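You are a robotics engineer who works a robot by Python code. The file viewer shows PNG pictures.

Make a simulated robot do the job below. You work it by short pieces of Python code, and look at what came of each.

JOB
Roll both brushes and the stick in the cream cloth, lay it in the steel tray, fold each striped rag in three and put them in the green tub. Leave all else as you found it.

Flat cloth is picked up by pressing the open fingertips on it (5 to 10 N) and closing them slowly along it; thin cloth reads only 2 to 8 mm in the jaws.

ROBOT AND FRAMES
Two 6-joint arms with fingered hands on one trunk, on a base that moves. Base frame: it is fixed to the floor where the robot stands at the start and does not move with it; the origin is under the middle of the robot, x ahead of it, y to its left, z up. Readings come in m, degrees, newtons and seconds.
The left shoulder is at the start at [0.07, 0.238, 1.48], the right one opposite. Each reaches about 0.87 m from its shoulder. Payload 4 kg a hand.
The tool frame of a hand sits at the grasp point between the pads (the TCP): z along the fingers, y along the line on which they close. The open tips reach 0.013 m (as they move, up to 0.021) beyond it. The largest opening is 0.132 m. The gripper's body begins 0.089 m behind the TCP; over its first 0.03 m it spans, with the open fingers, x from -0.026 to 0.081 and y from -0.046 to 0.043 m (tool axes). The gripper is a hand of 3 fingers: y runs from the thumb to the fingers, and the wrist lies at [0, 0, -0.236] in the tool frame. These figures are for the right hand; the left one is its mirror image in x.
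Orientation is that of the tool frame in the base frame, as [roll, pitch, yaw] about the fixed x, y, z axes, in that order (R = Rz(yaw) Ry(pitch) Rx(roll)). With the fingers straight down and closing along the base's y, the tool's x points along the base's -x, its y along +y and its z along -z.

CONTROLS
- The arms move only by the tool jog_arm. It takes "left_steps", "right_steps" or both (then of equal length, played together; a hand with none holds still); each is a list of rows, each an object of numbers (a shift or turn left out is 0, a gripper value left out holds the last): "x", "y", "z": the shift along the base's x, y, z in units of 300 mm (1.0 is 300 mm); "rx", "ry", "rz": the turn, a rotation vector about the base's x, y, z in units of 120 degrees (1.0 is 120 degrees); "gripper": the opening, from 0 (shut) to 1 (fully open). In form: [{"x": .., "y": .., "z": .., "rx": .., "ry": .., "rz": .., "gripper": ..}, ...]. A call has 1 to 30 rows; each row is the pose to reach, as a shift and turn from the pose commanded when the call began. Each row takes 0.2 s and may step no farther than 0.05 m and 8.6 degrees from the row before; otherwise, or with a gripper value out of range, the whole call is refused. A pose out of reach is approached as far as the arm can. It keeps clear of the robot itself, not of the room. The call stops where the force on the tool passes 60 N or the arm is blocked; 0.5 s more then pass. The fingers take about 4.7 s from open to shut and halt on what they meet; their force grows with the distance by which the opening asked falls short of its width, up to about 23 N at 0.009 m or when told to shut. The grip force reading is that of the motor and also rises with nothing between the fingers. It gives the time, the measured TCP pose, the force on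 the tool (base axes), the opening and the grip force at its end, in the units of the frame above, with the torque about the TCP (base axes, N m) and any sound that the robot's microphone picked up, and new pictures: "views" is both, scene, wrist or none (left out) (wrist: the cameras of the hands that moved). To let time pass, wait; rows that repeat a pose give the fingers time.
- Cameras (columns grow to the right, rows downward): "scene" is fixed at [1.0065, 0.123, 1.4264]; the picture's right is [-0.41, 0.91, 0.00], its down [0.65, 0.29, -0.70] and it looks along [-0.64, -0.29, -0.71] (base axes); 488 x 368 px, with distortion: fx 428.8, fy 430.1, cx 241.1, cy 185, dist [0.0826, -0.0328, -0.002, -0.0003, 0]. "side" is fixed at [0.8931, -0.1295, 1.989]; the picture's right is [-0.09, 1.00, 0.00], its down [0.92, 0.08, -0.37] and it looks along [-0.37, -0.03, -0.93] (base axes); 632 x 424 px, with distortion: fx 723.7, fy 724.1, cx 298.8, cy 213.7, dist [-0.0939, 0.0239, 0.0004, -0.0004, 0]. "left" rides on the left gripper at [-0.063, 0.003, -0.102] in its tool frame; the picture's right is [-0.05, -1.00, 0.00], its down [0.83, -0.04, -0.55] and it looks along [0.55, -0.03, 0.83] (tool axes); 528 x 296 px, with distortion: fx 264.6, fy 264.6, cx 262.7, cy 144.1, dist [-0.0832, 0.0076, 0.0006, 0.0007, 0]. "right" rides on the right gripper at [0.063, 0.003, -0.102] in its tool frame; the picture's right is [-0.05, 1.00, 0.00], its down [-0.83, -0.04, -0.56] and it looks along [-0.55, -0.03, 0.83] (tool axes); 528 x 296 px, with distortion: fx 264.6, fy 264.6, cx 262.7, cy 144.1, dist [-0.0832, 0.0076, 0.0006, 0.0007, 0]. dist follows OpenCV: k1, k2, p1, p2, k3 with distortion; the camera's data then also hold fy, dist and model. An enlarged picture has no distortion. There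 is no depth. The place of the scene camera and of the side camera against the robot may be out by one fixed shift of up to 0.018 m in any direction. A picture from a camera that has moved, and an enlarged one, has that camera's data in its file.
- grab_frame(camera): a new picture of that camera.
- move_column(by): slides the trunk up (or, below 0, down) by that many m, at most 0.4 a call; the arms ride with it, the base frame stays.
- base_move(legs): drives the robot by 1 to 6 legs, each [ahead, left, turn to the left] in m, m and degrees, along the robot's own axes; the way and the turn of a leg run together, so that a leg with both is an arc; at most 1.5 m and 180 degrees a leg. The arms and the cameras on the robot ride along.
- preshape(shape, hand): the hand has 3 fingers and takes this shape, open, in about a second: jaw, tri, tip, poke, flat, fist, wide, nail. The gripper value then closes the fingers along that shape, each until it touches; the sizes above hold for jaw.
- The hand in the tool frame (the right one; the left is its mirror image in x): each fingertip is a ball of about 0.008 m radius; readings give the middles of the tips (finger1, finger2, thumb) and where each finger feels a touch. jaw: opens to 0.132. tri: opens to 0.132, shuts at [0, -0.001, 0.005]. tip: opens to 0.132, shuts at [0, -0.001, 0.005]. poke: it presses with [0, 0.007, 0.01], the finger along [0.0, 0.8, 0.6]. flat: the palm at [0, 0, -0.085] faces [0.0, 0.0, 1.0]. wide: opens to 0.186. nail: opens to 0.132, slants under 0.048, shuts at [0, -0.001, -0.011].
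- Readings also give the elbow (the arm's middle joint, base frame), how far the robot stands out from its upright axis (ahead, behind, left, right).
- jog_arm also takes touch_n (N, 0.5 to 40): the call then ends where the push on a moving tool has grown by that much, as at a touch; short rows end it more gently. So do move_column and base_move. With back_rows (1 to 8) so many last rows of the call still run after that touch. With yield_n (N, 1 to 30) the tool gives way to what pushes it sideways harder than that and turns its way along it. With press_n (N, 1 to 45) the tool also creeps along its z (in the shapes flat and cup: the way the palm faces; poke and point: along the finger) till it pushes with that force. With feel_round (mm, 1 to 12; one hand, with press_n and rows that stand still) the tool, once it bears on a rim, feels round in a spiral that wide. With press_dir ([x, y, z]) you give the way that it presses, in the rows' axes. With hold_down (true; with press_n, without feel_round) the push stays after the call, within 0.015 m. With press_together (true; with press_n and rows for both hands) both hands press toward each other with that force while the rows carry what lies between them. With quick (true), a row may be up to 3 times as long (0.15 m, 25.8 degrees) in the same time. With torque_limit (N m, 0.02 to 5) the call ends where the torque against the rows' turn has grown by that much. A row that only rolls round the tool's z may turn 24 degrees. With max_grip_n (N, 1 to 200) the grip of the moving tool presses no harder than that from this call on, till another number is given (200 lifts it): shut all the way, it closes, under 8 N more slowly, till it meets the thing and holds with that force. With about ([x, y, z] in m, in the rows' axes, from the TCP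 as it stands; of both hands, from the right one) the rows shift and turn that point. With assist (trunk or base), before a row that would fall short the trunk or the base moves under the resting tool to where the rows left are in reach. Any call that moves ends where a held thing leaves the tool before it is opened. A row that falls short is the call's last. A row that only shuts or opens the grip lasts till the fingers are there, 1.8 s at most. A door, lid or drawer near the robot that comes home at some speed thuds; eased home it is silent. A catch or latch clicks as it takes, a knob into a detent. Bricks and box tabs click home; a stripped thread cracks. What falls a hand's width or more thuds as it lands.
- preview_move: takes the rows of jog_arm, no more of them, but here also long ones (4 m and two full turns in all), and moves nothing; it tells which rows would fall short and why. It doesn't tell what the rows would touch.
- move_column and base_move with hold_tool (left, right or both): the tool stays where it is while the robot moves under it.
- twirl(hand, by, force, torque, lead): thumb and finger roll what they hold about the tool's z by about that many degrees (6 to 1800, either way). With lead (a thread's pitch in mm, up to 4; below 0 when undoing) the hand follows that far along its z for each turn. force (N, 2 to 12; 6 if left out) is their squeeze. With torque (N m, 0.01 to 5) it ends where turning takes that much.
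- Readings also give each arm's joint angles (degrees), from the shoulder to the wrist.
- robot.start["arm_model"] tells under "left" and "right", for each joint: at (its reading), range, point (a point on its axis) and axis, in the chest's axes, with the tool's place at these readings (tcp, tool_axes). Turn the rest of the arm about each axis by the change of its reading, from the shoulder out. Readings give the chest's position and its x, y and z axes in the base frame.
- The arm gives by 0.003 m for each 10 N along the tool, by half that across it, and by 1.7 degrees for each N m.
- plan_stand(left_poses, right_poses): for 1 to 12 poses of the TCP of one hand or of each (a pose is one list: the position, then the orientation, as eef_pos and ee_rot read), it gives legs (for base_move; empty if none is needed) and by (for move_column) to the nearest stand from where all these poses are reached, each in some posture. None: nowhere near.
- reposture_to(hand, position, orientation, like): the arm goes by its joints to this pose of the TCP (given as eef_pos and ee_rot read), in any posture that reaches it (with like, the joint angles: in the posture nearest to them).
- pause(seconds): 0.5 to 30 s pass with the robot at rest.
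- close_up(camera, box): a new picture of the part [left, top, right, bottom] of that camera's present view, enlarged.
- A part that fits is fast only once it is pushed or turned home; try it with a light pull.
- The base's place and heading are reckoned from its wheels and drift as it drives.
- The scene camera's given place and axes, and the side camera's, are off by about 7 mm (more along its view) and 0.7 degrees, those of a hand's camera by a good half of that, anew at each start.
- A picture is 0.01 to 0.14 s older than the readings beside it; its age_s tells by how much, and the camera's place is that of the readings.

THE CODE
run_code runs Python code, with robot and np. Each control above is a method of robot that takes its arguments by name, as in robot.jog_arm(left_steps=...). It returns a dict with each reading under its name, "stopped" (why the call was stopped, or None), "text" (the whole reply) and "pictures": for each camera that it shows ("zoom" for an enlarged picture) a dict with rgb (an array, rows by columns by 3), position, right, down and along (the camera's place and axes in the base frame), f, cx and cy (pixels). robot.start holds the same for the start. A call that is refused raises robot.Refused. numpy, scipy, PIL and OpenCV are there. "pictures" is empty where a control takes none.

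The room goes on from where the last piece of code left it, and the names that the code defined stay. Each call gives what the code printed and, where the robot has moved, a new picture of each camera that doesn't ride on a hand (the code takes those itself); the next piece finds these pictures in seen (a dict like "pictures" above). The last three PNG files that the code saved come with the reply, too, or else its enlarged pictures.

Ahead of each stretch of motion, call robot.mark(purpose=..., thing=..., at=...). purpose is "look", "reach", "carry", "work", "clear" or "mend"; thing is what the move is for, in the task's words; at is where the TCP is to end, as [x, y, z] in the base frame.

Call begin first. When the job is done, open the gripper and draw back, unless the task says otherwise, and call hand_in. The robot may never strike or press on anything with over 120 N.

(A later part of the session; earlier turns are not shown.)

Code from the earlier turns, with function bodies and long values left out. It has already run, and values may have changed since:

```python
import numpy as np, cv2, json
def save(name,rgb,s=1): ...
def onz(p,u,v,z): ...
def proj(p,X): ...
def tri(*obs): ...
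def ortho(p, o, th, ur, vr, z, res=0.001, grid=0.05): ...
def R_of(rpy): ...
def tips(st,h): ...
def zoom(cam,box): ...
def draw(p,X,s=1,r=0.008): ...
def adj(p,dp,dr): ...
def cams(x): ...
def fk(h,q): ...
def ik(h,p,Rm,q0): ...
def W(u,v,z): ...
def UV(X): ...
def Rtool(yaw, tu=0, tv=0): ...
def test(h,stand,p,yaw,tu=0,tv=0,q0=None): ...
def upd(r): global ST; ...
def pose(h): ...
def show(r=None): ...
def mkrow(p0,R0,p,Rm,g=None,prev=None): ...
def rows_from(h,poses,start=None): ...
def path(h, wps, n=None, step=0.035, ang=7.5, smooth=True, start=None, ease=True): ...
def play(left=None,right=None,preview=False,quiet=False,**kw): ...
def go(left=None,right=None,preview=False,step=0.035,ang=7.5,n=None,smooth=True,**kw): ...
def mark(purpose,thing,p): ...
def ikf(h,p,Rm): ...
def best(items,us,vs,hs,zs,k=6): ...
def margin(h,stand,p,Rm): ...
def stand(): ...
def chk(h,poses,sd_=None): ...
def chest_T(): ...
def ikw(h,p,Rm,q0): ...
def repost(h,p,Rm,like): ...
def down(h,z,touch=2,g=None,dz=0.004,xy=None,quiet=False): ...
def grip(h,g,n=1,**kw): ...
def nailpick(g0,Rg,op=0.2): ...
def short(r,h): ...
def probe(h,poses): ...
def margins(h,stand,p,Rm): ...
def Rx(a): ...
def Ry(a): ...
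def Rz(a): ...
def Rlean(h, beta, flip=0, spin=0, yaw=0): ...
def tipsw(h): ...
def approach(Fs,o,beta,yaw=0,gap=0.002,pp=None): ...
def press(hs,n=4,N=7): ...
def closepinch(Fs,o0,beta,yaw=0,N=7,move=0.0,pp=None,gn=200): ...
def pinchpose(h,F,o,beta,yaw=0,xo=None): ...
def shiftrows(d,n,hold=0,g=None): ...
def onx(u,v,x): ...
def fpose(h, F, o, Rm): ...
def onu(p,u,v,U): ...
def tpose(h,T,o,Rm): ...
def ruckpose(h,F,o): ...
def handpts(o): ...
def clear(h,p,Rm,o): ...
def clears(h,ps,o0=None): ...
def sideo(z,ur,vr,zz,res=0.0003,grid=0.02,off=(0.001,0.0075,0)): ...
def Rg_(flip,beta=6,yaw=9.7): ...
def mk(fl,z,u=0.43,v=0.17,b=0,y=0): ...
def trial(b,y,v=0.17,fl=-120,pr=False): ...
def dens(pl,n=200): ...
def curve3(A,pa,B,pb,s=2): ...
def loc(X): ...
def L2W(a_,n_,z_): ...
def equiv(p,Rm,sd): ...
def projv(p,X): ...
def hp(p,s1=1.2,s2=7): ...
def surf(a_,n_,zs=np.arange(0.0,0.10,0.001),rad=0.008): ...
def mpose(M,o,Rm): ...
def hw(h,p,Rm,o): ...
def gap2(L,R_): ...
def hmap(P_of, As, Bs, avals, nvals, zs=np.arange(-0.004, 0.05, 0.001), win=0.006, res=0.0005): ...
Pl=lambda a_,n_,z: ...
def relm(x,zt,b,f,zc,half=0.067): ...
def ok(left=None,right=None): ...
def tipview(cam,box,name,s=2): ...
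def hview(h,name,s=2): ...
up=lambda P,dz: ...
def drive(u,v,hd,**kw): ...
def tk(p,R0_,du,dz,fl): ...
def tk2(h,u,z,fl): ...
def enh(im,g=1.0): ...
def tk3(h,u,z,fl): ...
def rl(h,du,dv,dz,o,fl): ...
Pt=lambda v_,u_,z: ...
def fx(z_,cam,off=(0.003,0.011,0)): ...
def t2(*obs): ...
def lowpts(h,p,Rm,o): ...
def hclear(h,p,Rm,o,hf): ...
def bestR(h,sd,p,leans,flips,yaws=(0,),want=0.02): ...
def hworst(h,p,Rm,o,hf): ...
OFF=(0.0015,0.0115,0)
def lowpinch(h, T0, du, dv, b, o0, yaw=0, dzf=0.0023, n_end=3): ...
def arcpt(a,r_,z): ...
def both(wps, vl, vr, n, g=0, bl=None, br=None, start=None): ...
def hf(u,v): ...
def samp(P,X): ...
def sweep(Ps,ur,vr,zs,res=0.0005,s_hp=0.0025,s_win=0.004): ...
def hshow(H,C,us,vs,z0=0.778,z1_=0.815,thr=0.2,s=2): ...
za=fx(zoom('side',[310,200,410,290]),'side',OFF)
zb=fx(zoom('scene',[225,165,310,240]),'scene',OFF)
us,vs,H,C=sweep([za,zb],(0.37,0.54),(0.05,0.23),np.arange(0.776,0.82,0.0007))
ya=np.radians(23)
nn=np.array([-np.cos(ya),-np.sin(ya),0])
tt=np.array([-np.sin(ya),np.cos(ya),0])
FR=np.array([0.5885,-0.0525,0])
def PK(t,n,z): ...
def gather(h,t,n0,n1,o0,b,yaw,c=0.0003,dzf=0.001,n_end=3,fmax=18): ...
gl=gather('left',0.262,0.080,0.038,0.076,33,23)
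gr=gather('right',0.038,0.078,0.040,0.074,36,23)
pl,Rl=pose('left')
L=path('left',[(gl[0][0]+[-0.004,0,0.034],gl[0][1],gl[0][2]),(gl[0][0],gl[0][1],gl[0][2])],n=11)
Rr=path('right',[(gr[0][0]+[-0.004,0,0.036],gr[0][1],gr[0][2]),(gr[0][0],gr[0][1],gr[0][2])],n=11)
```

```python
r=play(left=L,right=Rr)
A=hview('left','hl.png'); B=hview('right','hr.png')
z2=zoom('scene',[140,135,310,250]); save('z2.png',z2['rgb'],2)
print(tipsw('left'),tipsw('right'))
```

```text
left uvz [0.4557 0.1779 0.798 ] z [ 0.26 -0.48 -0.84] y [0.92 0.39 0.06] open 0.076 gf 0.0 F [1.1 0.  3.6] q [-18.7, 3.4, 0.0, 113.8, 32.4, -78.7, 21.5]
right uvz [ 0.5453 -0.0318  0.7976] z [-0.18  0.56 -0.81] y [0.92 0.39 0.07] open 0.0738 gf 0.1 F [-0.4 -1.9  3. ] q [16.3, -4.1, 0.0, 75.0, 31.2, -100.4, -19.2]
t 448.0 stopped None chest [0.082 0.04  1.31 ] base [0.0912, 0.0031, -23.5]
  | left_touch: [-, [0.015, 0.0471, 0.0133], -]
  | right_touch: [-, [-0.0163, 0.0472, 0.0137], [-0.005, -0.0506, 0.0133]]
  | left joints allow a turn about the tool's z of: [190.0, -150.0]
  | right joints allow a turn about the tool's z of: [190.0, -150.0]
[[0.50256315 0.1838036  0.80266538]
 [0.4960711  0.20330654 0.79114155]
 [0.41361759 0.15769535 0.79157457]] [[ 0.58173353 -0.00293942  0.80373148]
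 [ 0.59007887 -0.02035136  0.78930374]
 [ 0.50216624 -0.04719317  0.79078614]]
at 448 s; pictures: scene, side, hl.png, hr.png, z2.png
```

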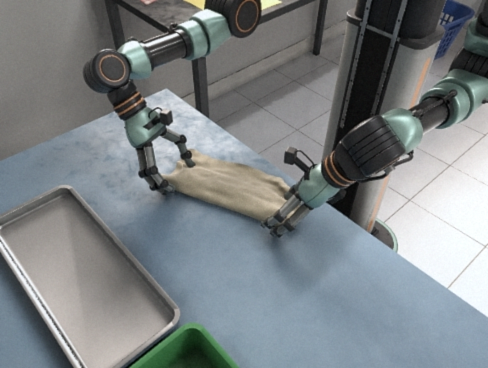

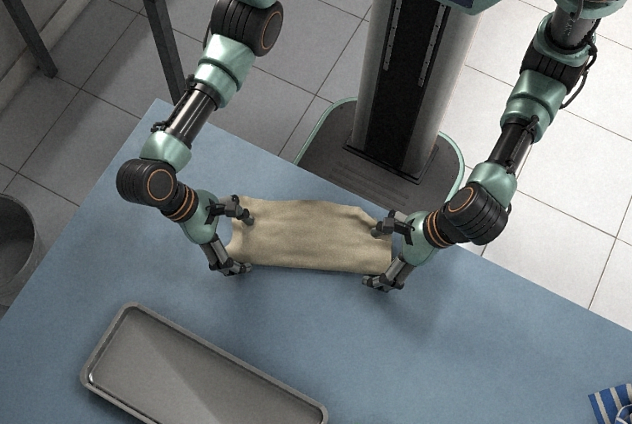

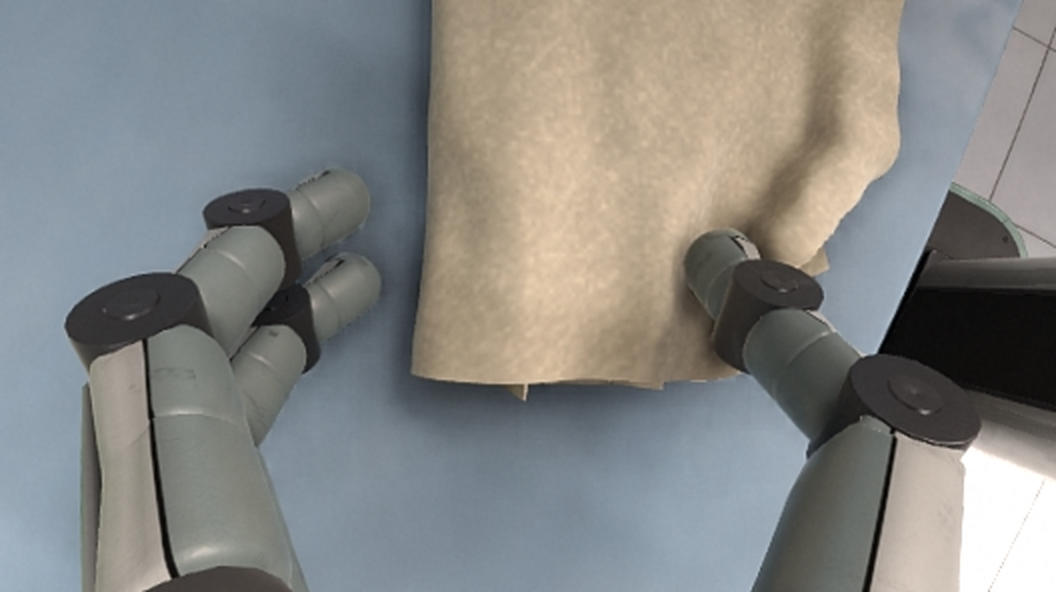

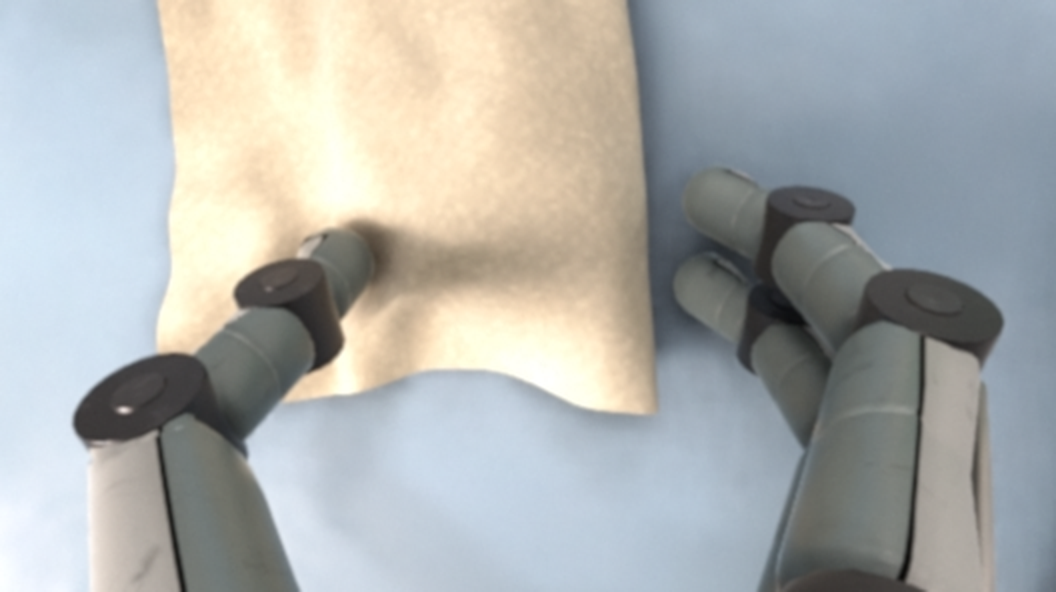

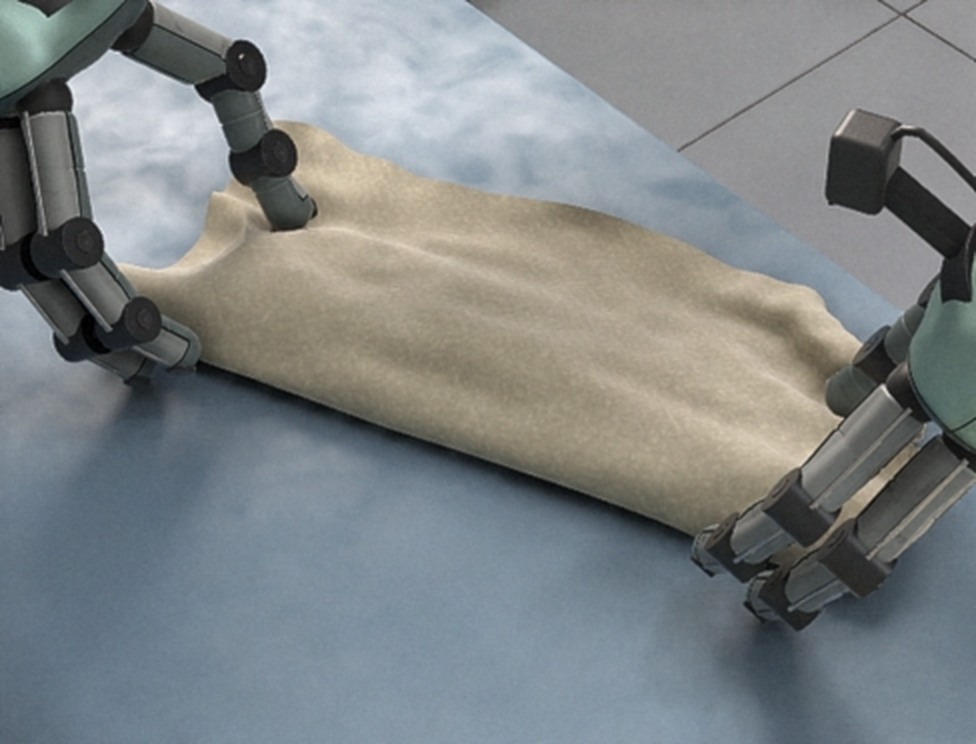

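```python
n=max(len(gl),len(gr))
L=gl[1:]+[gl[-1]]*(n-len(gl)); Rr=gr[1:]+[gr[-1]]*(n-len(gr))
L=[(p+[0,0,0.0004*(i>11)],Rm,g) for i,(p,Rm,g) in enumerate(L)]; Rr=[(p+[0,0,0.0004*(i>11)],Rm,g) for i,(p,Rm,g) in enumerate(Rr)]
r=play(left=L,right=Rr)
A=hview('left','hl.png'); B=hview('right','hr.png')
z2=zoom('scene',[140,135,310,250]); save('z2.png',z2['rgb'],2)
```

```text
left uvz [0.4573 0.1791 0.7975] z [ 0.41 -0.42 -0.81] y [0.89 0.38 0.26] open 0.0121 gf 7.0 F [ 1.9 -0.1  3. ] q [-24.9, -0.3, 0.0, 117.1, 26.6, -67.7, 13.2]
right uvz [ 0.5436 -0.0323  0.7978] z [-0.02  0.63 -0.78] y [0.88 0.37 0.28] open 0.0105 gf 7.0 F [-0.9 -0.9  1.8] q [9.0, -2.2, 0.0, 83.5, 36.9, -92.7, -26.0]
t 451.8 stopped None chest [0.082 0.04  1.31 ] base [0.0912, 0.0031, -23.5]
  | left joints allow a turn about the tool's z of: [180.0, -150.0]
  | right joints allow a turn about the tool's z of: [190.0, -140.0]
at 452 s; pictures: scene, side, hl.png, hr.png, z2.png
```

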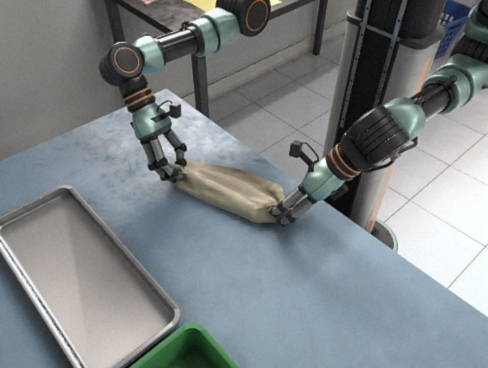

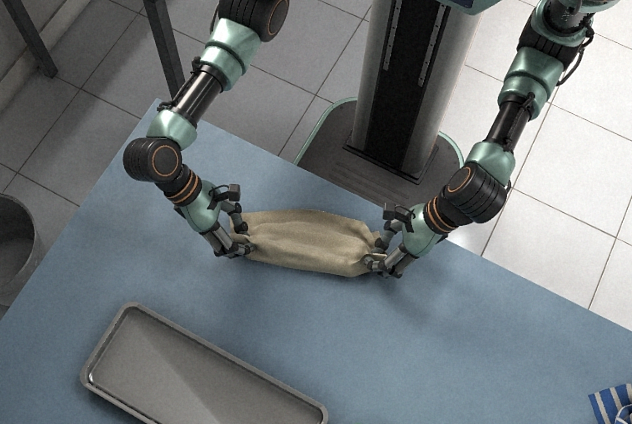

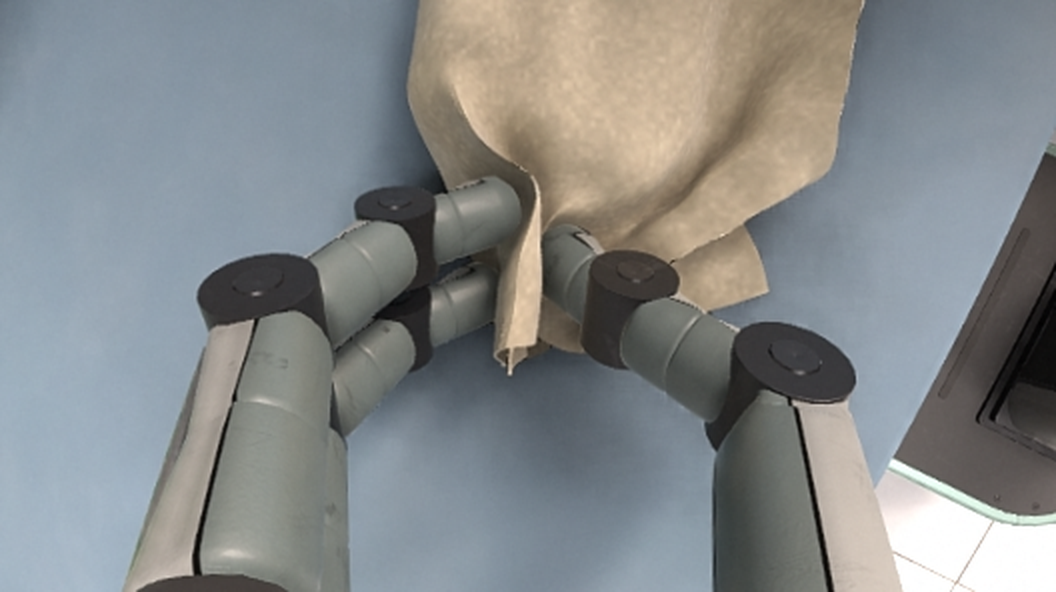

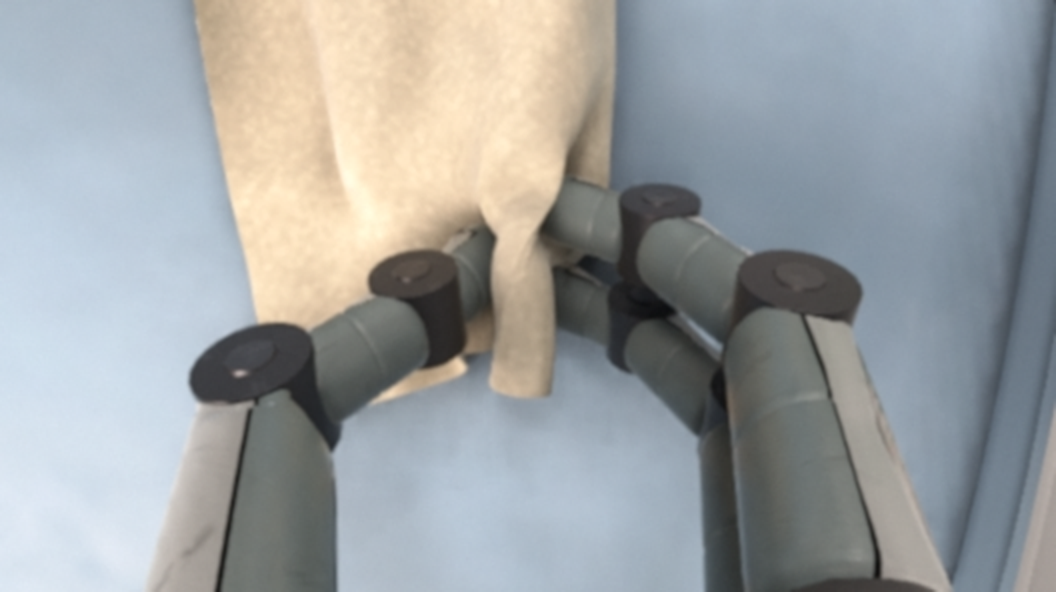

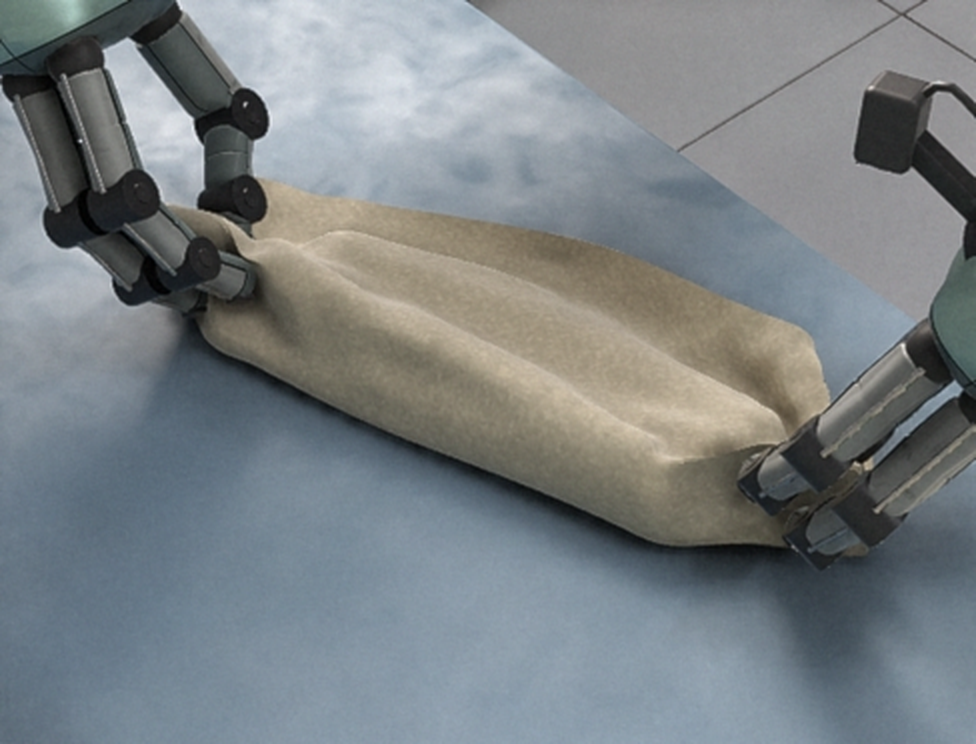

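```python
pl,Rl=gl[-1][0]+[0,0,0.0004],gl[-1][1]; pr,Rr_=gr[-1][0]+[0,0,0.0004],gr[-1][1]
mark('carry','rolled cream cloth',[0.80,0.15,0.82])
L=[(pl,Rl,0)]*3; Rr=[(pr,Rr_,0)]*3
for i,dz in enumerate((0.003,0.008,0.014,0.021,0.028,0.035)):
    k=min(dz/0.014,1)*0.002
    L.append((pl+[0,0,dz]-k*tt,Rl,0)); Rr.append((pr+[0,0,dz]+k*tt,Rr_,0))
r=play(left=L,right=Rr)
A=hview('left','hl.png'); B=hview('right','hr.png')
z2=zoom('scene',[140,135,310,250]); save('z2.png',z2['rgb'],2)
```

```text
left uvz [0.4581 0.1771 0.8321] z [ 0.41 -0.42 -0.81] y [0.89 0.38 0.26] open 0.0022 gf 7.0 F [1.8 0.1 1.6] q [-24.8, -1.1, 0.0, 123.3, 25.1, -73.6, 15.7]
right uvz [ 0.5441 -0.0306  0.8331] z [-0.02  0.63 -0.77] y [0.88 0.37 0.29] open 0.009 gf 7.5 F [-1.1 -1.   0.3] q [8.9, -2.6, 0.0, 89.8, 37.2, -97.5, -22.4]
t 454.1 stopped None chest [0.082 0.04  1.31 ] base [0.0912, 0.0031, -23.5]
  | left joints allow a turn about the tool's z of: [180.0, -150.0]
  | right joints allow a turn about the tool's z of: [190.0, -150.0]
at 454 s; pictures: scene, side, hl.png, hr.png, z2.png
```

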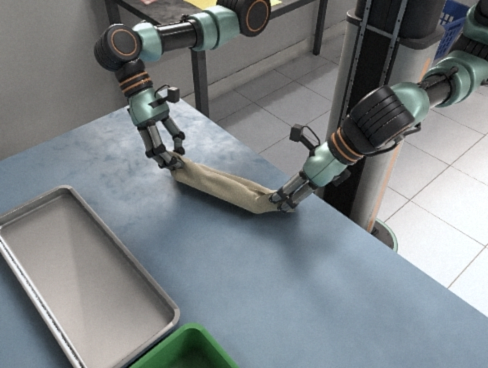

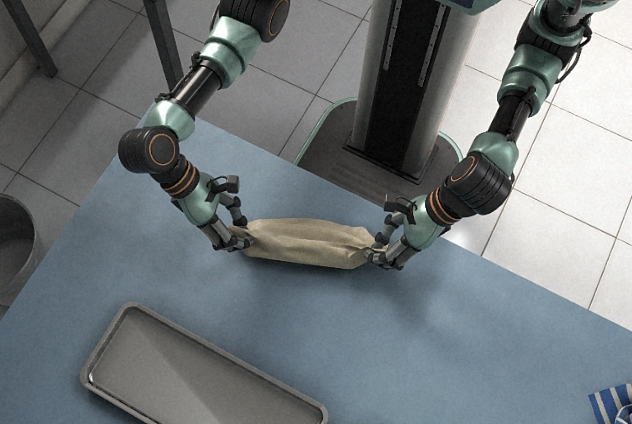

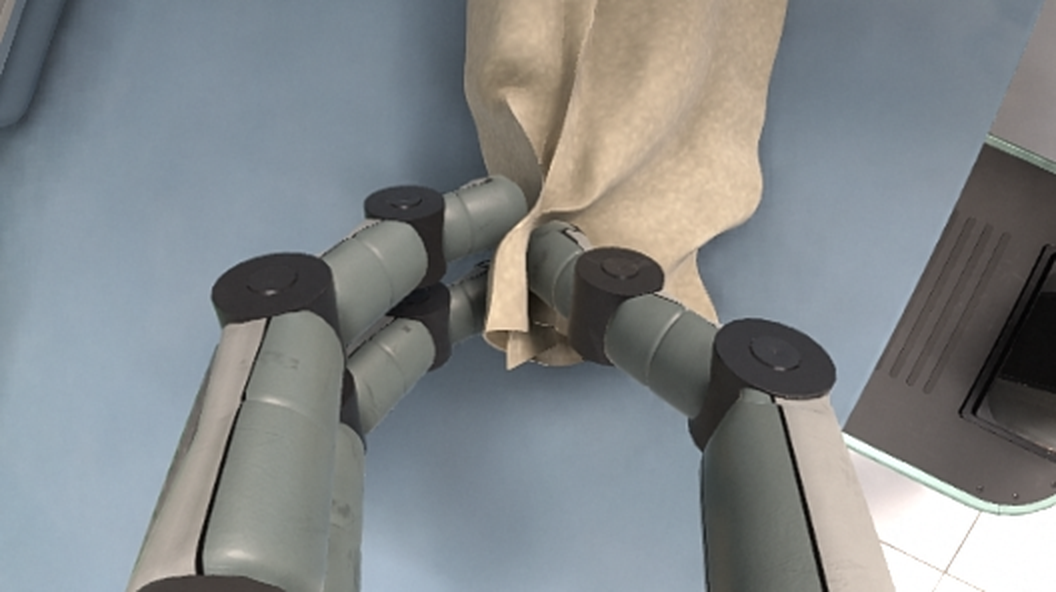

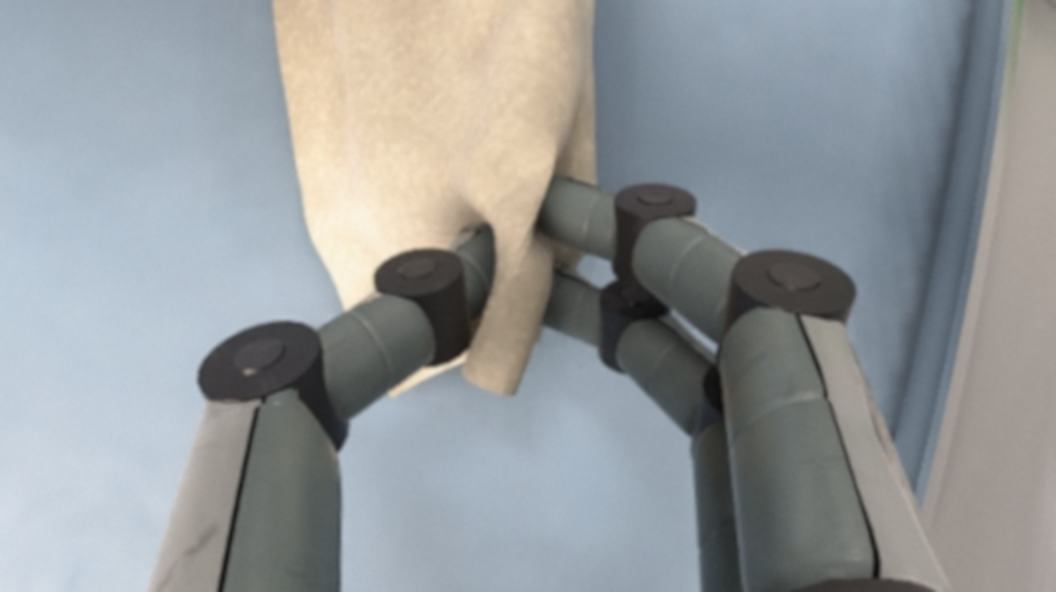

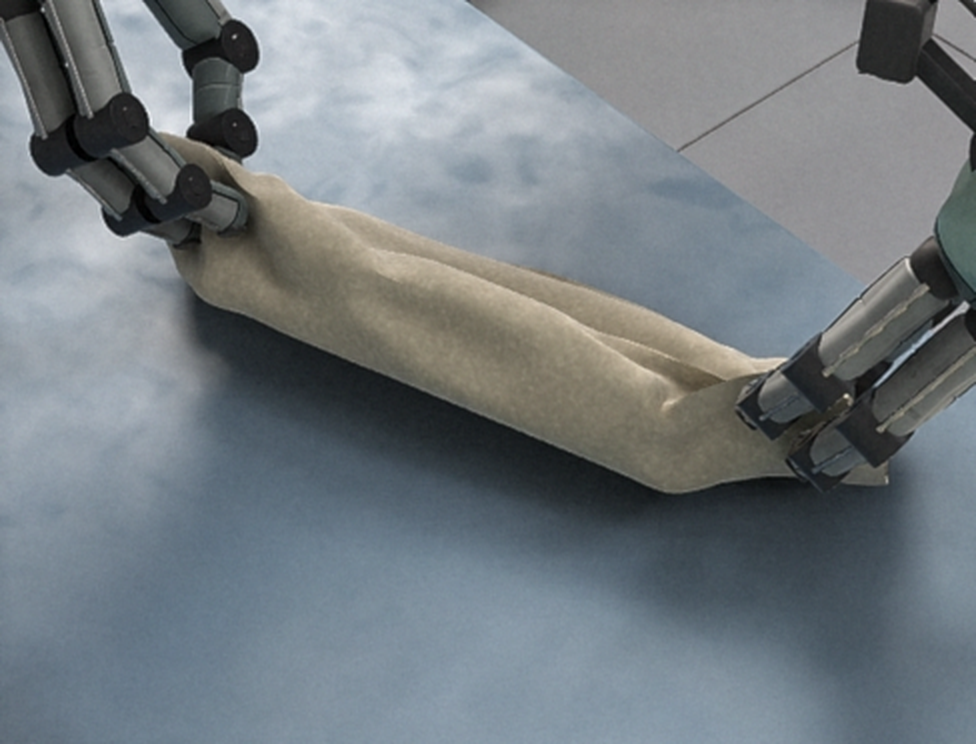

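```python
zl=zoom('left',[215,80,345,200]); save('zl.png',zl['rgb'],2)
zs=zoom('scene',[235,170,310,230]); save('zs.png',zs['rgb'],2)
z1=zoom('side',[215,195,405,295]); save('z1.png',z1['rgb'],2)
```

```text
at 454 s; pictures: zl.png, zs.png, z1.png
```

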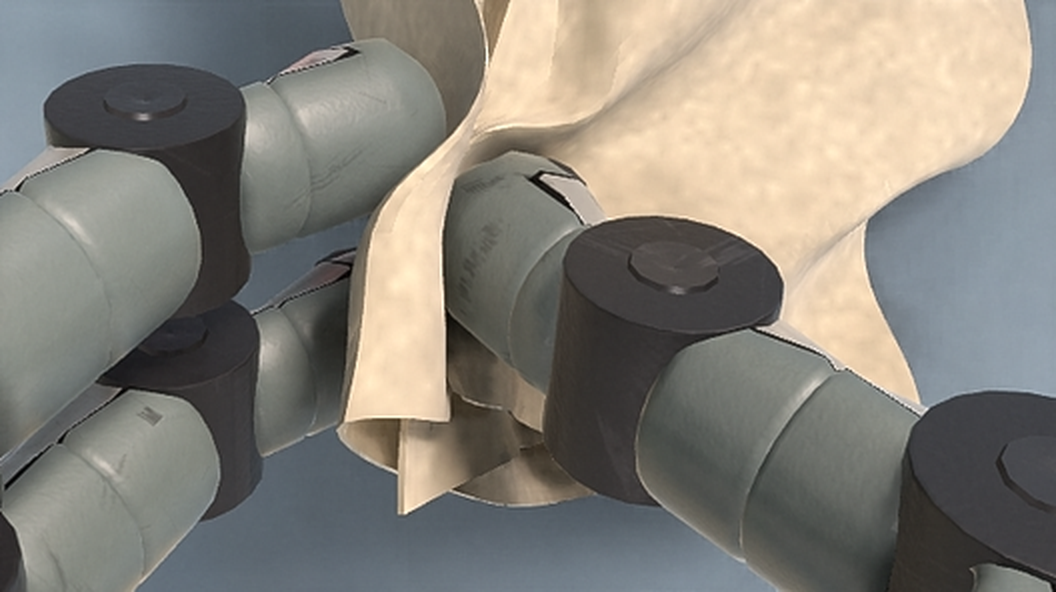

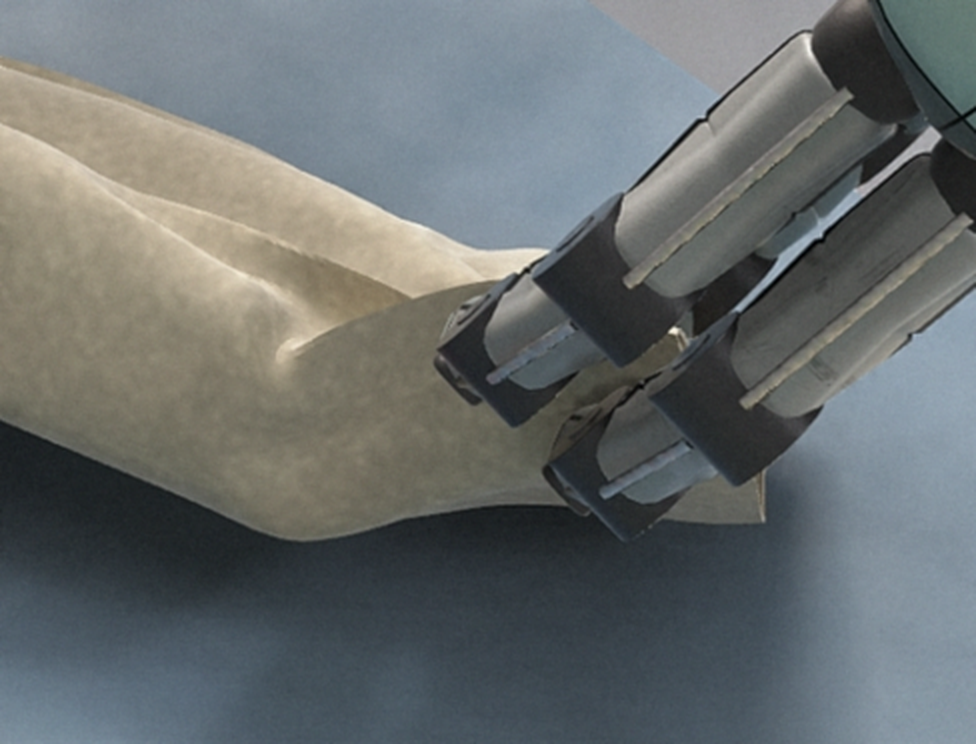

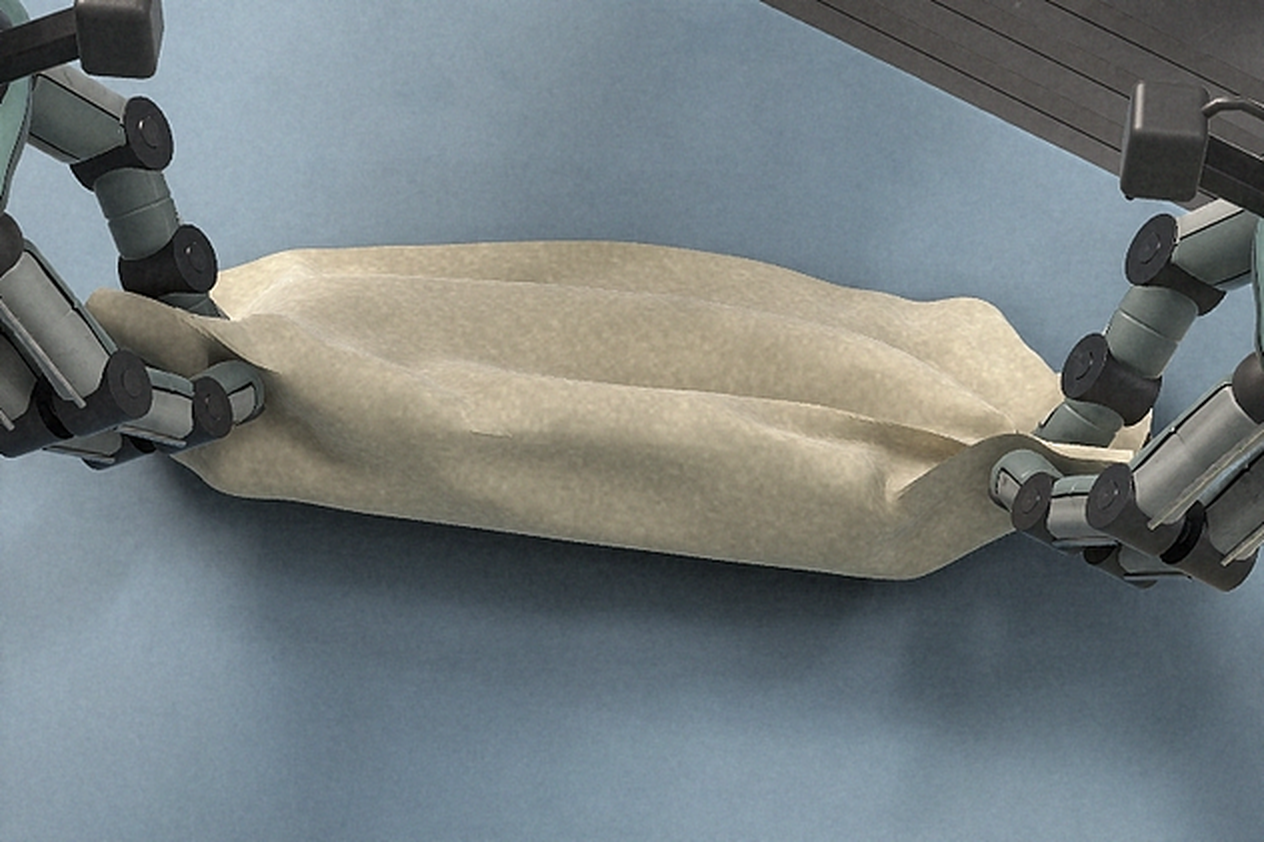

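```python
Z1=fx(z1,'side',OFF); Z2=fx(z2,'scene',OFF); ZS=fx(zs,'scene',OFF)
print('left kink low',t2((Z1,905,578),(Z2,670,492)))
print('left kink top',t2((Z1,897,495),(Z2,668,403)))
print('right kink low',t2((Z1,228,493),(Z2,203,300)))
za=fx(zoom('side',[240,195,380,290]),'side',OFF); zb=fx(zoom('scene',[165,145,290,225]),'scene',OFF)
us,vs,H,C=sweep([za,zb],(0.40,0.60),(-0.05,0.19),np.arange(0.778,0.85,0.0008))
save('h.png',hshow(H,C,us,vs,0.78,0.85))
sd=stand()
for cu in (0.24,0.28,0.32):
  for z in (1.26,1.31):
    s_=(cu,0.04,0.0,z)
    out=[]
    for u,zz,f in ((0.93,0.85,-30),(0.93,0.85,-20),(0.87,0.85,-20),(0.80,0.81,-15),(0.80,0.81,0)):
        out.append('%.0f/%.0f'%(1000*chk('left',[(np.array([u,0.15,zz]),Rlean('left',33,f))],s_)[0],1000*chk('right',[(np.array([u,-0.07,zz]),Rlean('right',36,f))],s_)[0]))
    print(cu,z,out)
```

```text
left kink low (array([0.4952, 0.154 , 0.795 ]), array([0.0004, 0.0004]))
left kink top (array([0.4868, 0.1444, 0.8249]), array([0.0005, 0.0005]))
right kink low (array([ 0.5641, -0.008 ,  0.8119]), array([0.0008, 0.0008]))
0.24 1.26 ['54/48', '31/26', '86/81', '63/78', '72/73']
0.24 1.31 ['31/25', '11/5', '64/58', '63/77', '52/48']
0.28 1.26 ['81/84', '68/63', '70/85', '62/79', '59/64']
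0.28 1.31 ['66/60', '46/41', '68/83', '62/77', '67/80']
0.32 1.26 ['65/81', '78/93', '63/80', '62/81', '50/56']
0.32 1.31 ['63/78', '77/76', '63/78', '62/79', '63/77']
at 454 s; pictures: h.png
```

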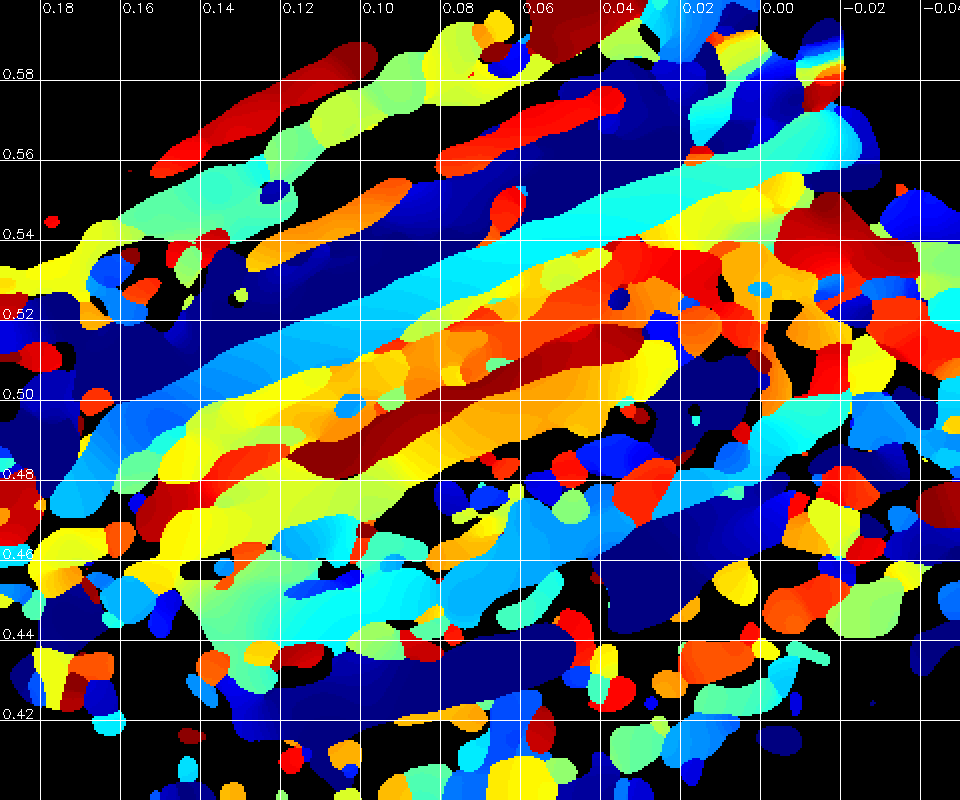

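```python
pl,Rl=pose('left'); pr,Rr_=pose('right')
mid0=(pl+pr)/2; half0=(pl-pr)/2
def carry(mid,yaw,dzl):
    Q=Rz(yaw); hv=Q@half0
    return (mid+hv+[0,0,dzl/2],Q@Rl,0),(mid-hv-[0,0,dzl/2],Q@Rr_,0)
yaw_end=-np.degrees(np.arctan2(-half0[0],half0[1])); print(yaw_end,mid0)
mid1=np.array([0.635,0.043,0.908])
L=[];Rr=[]; N=16
for i in range(1,N+1):
    s=i/N; s=s*s*(3-2*s)*0.6+0.4*s
    sz=1-(1-s)**2.2
    m=mid0+(mid1-mid0)*np.array([s,s,sz])
    a,b=carry(m,yaw_end*s,0.016*min(1,2*sz)); L.append(a); Rr.append(b)
print(chk('left',[(x[0],x[1]) for x in L]),chk('right',[(x[0],x[1]) for x in Rr]))
if ok(L,Rr):
    r=play(left=L,right=Rr)
    z2=zoom('scene',[100,130,290,270]); save('z2.png',z2['rgb'],2)
    z1=zoom('side',[170,200,390,345]); save('z1.png',z1['rgb'],2)
    A=hview('left','hl.png')
```

```text
-22.50608929780541 [0.50108724 0.07328644 0.8326    ]
(0.037, 'ring', 1) (0.048, 'abd', 0)
left uvz [0.6354 0.155  0.916 ] z [ 0.22 -0.54 -0.81] y [0.97 0.01 0.26] open 0.0022 gf 7.5 F [1.5 0.4 1.6] q [18.0, 0.5, 0.0, 94.8, 33.4, -96.2, 4.4]
right uvz [ 0.6355 -0.0696  0.8998] z [ 0.23  0.59 -0.77] y [0.96 0.01 0.29] open 0.0028 gf 7.3 F [-1.1 -0.3  0.1] q [16.3, 2.1, 0.0, 92.5, 38.1, -91.5, 0.9]
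t 458.1 stopped None chest [0.084 0.04  1.31 ] base [0.0912, 0.0031, -23.5]
  | left joints allow a turn about the tool's z of: [170.0, -160.0]
  | right joints allow a turn about the tool's z of: [170.0, -170.0]
at 458 s; pictures: scene, side, z2.png, z1.png, hl.png
```

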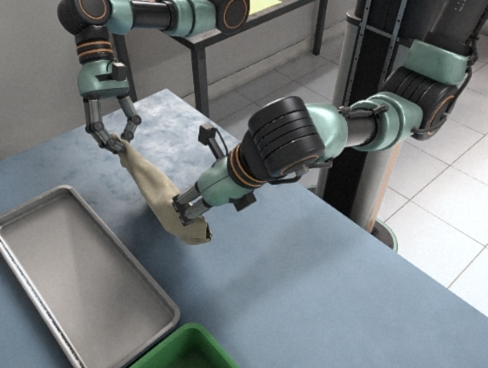

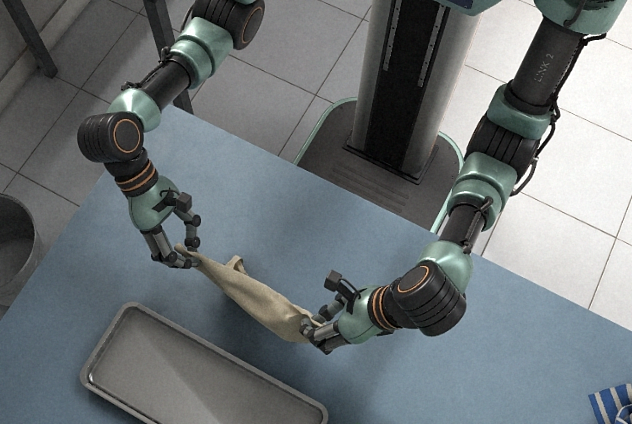

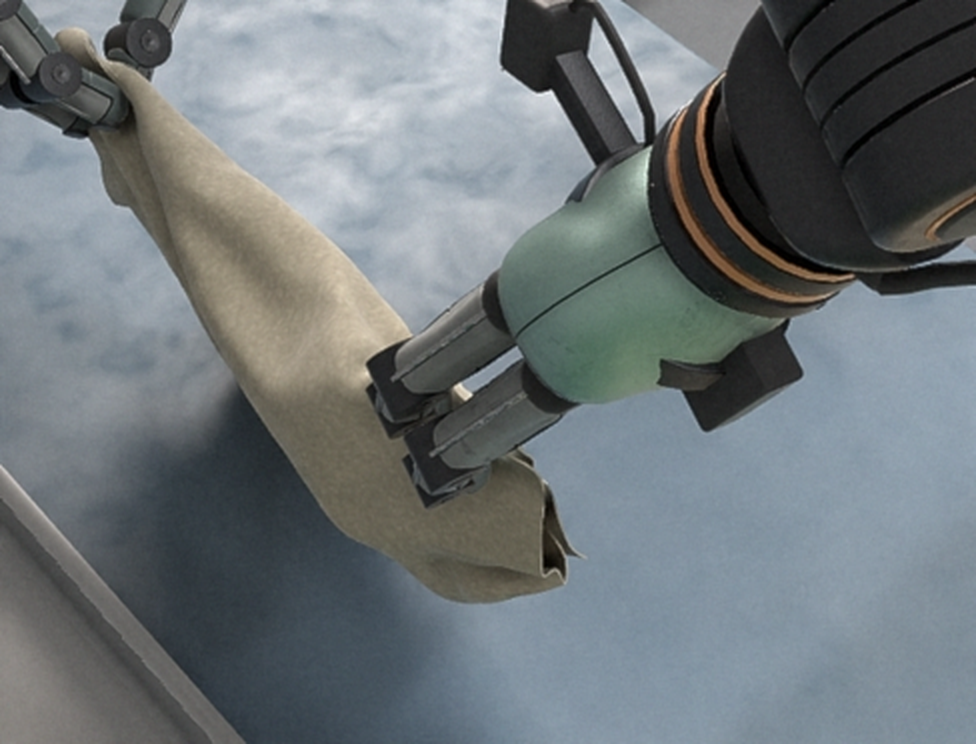

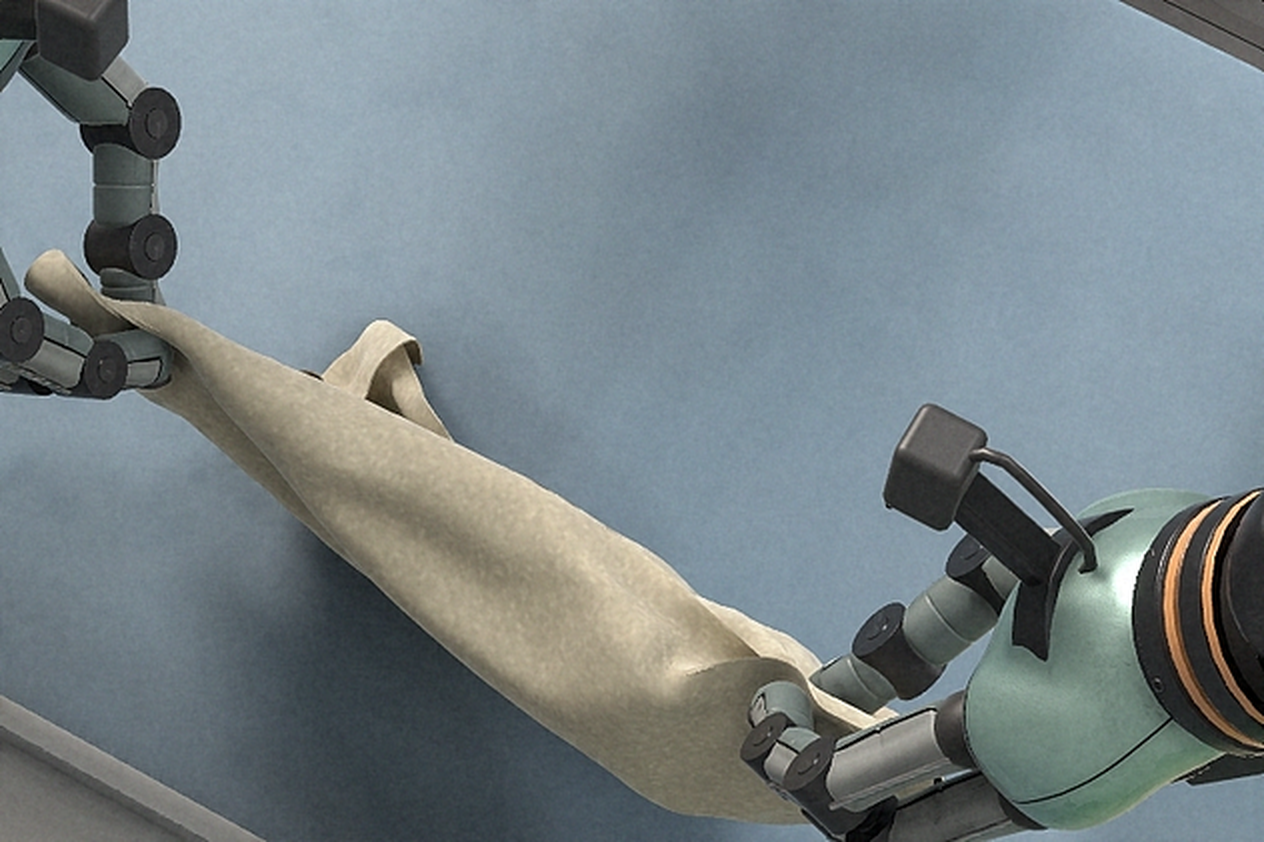

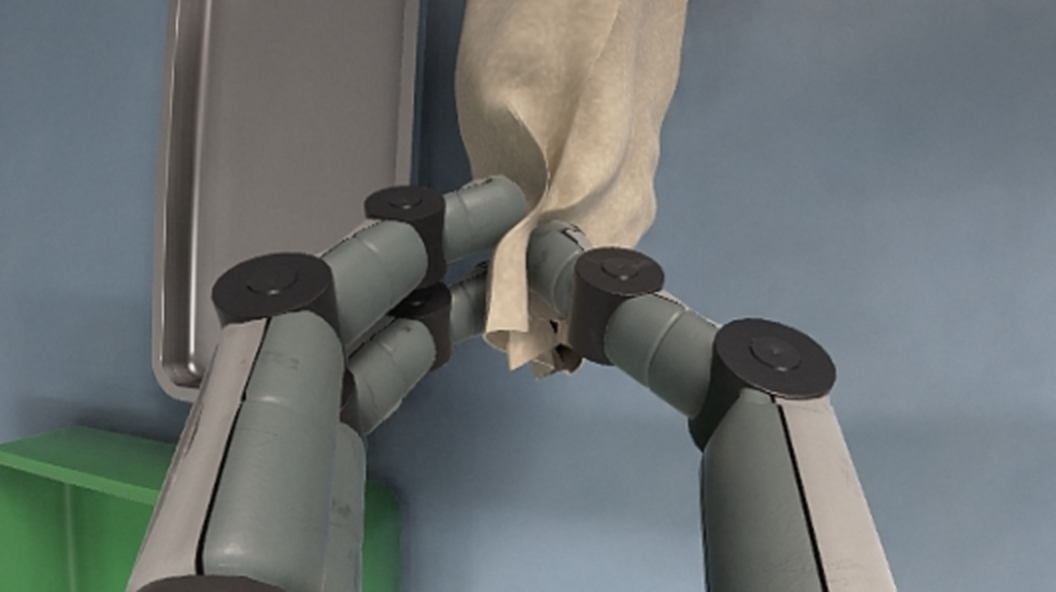

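```python
B=hview('right','hr.png')
zr=zoom('right',[160,0,380,200]); save('zr.png',zr['rgb'],2)
za=zoom('side',[195,230,285,300]); save('za.png',za['rgb'],2)
```

```text
at 458 s; pictures: hr.png, zr.png, za.png
```

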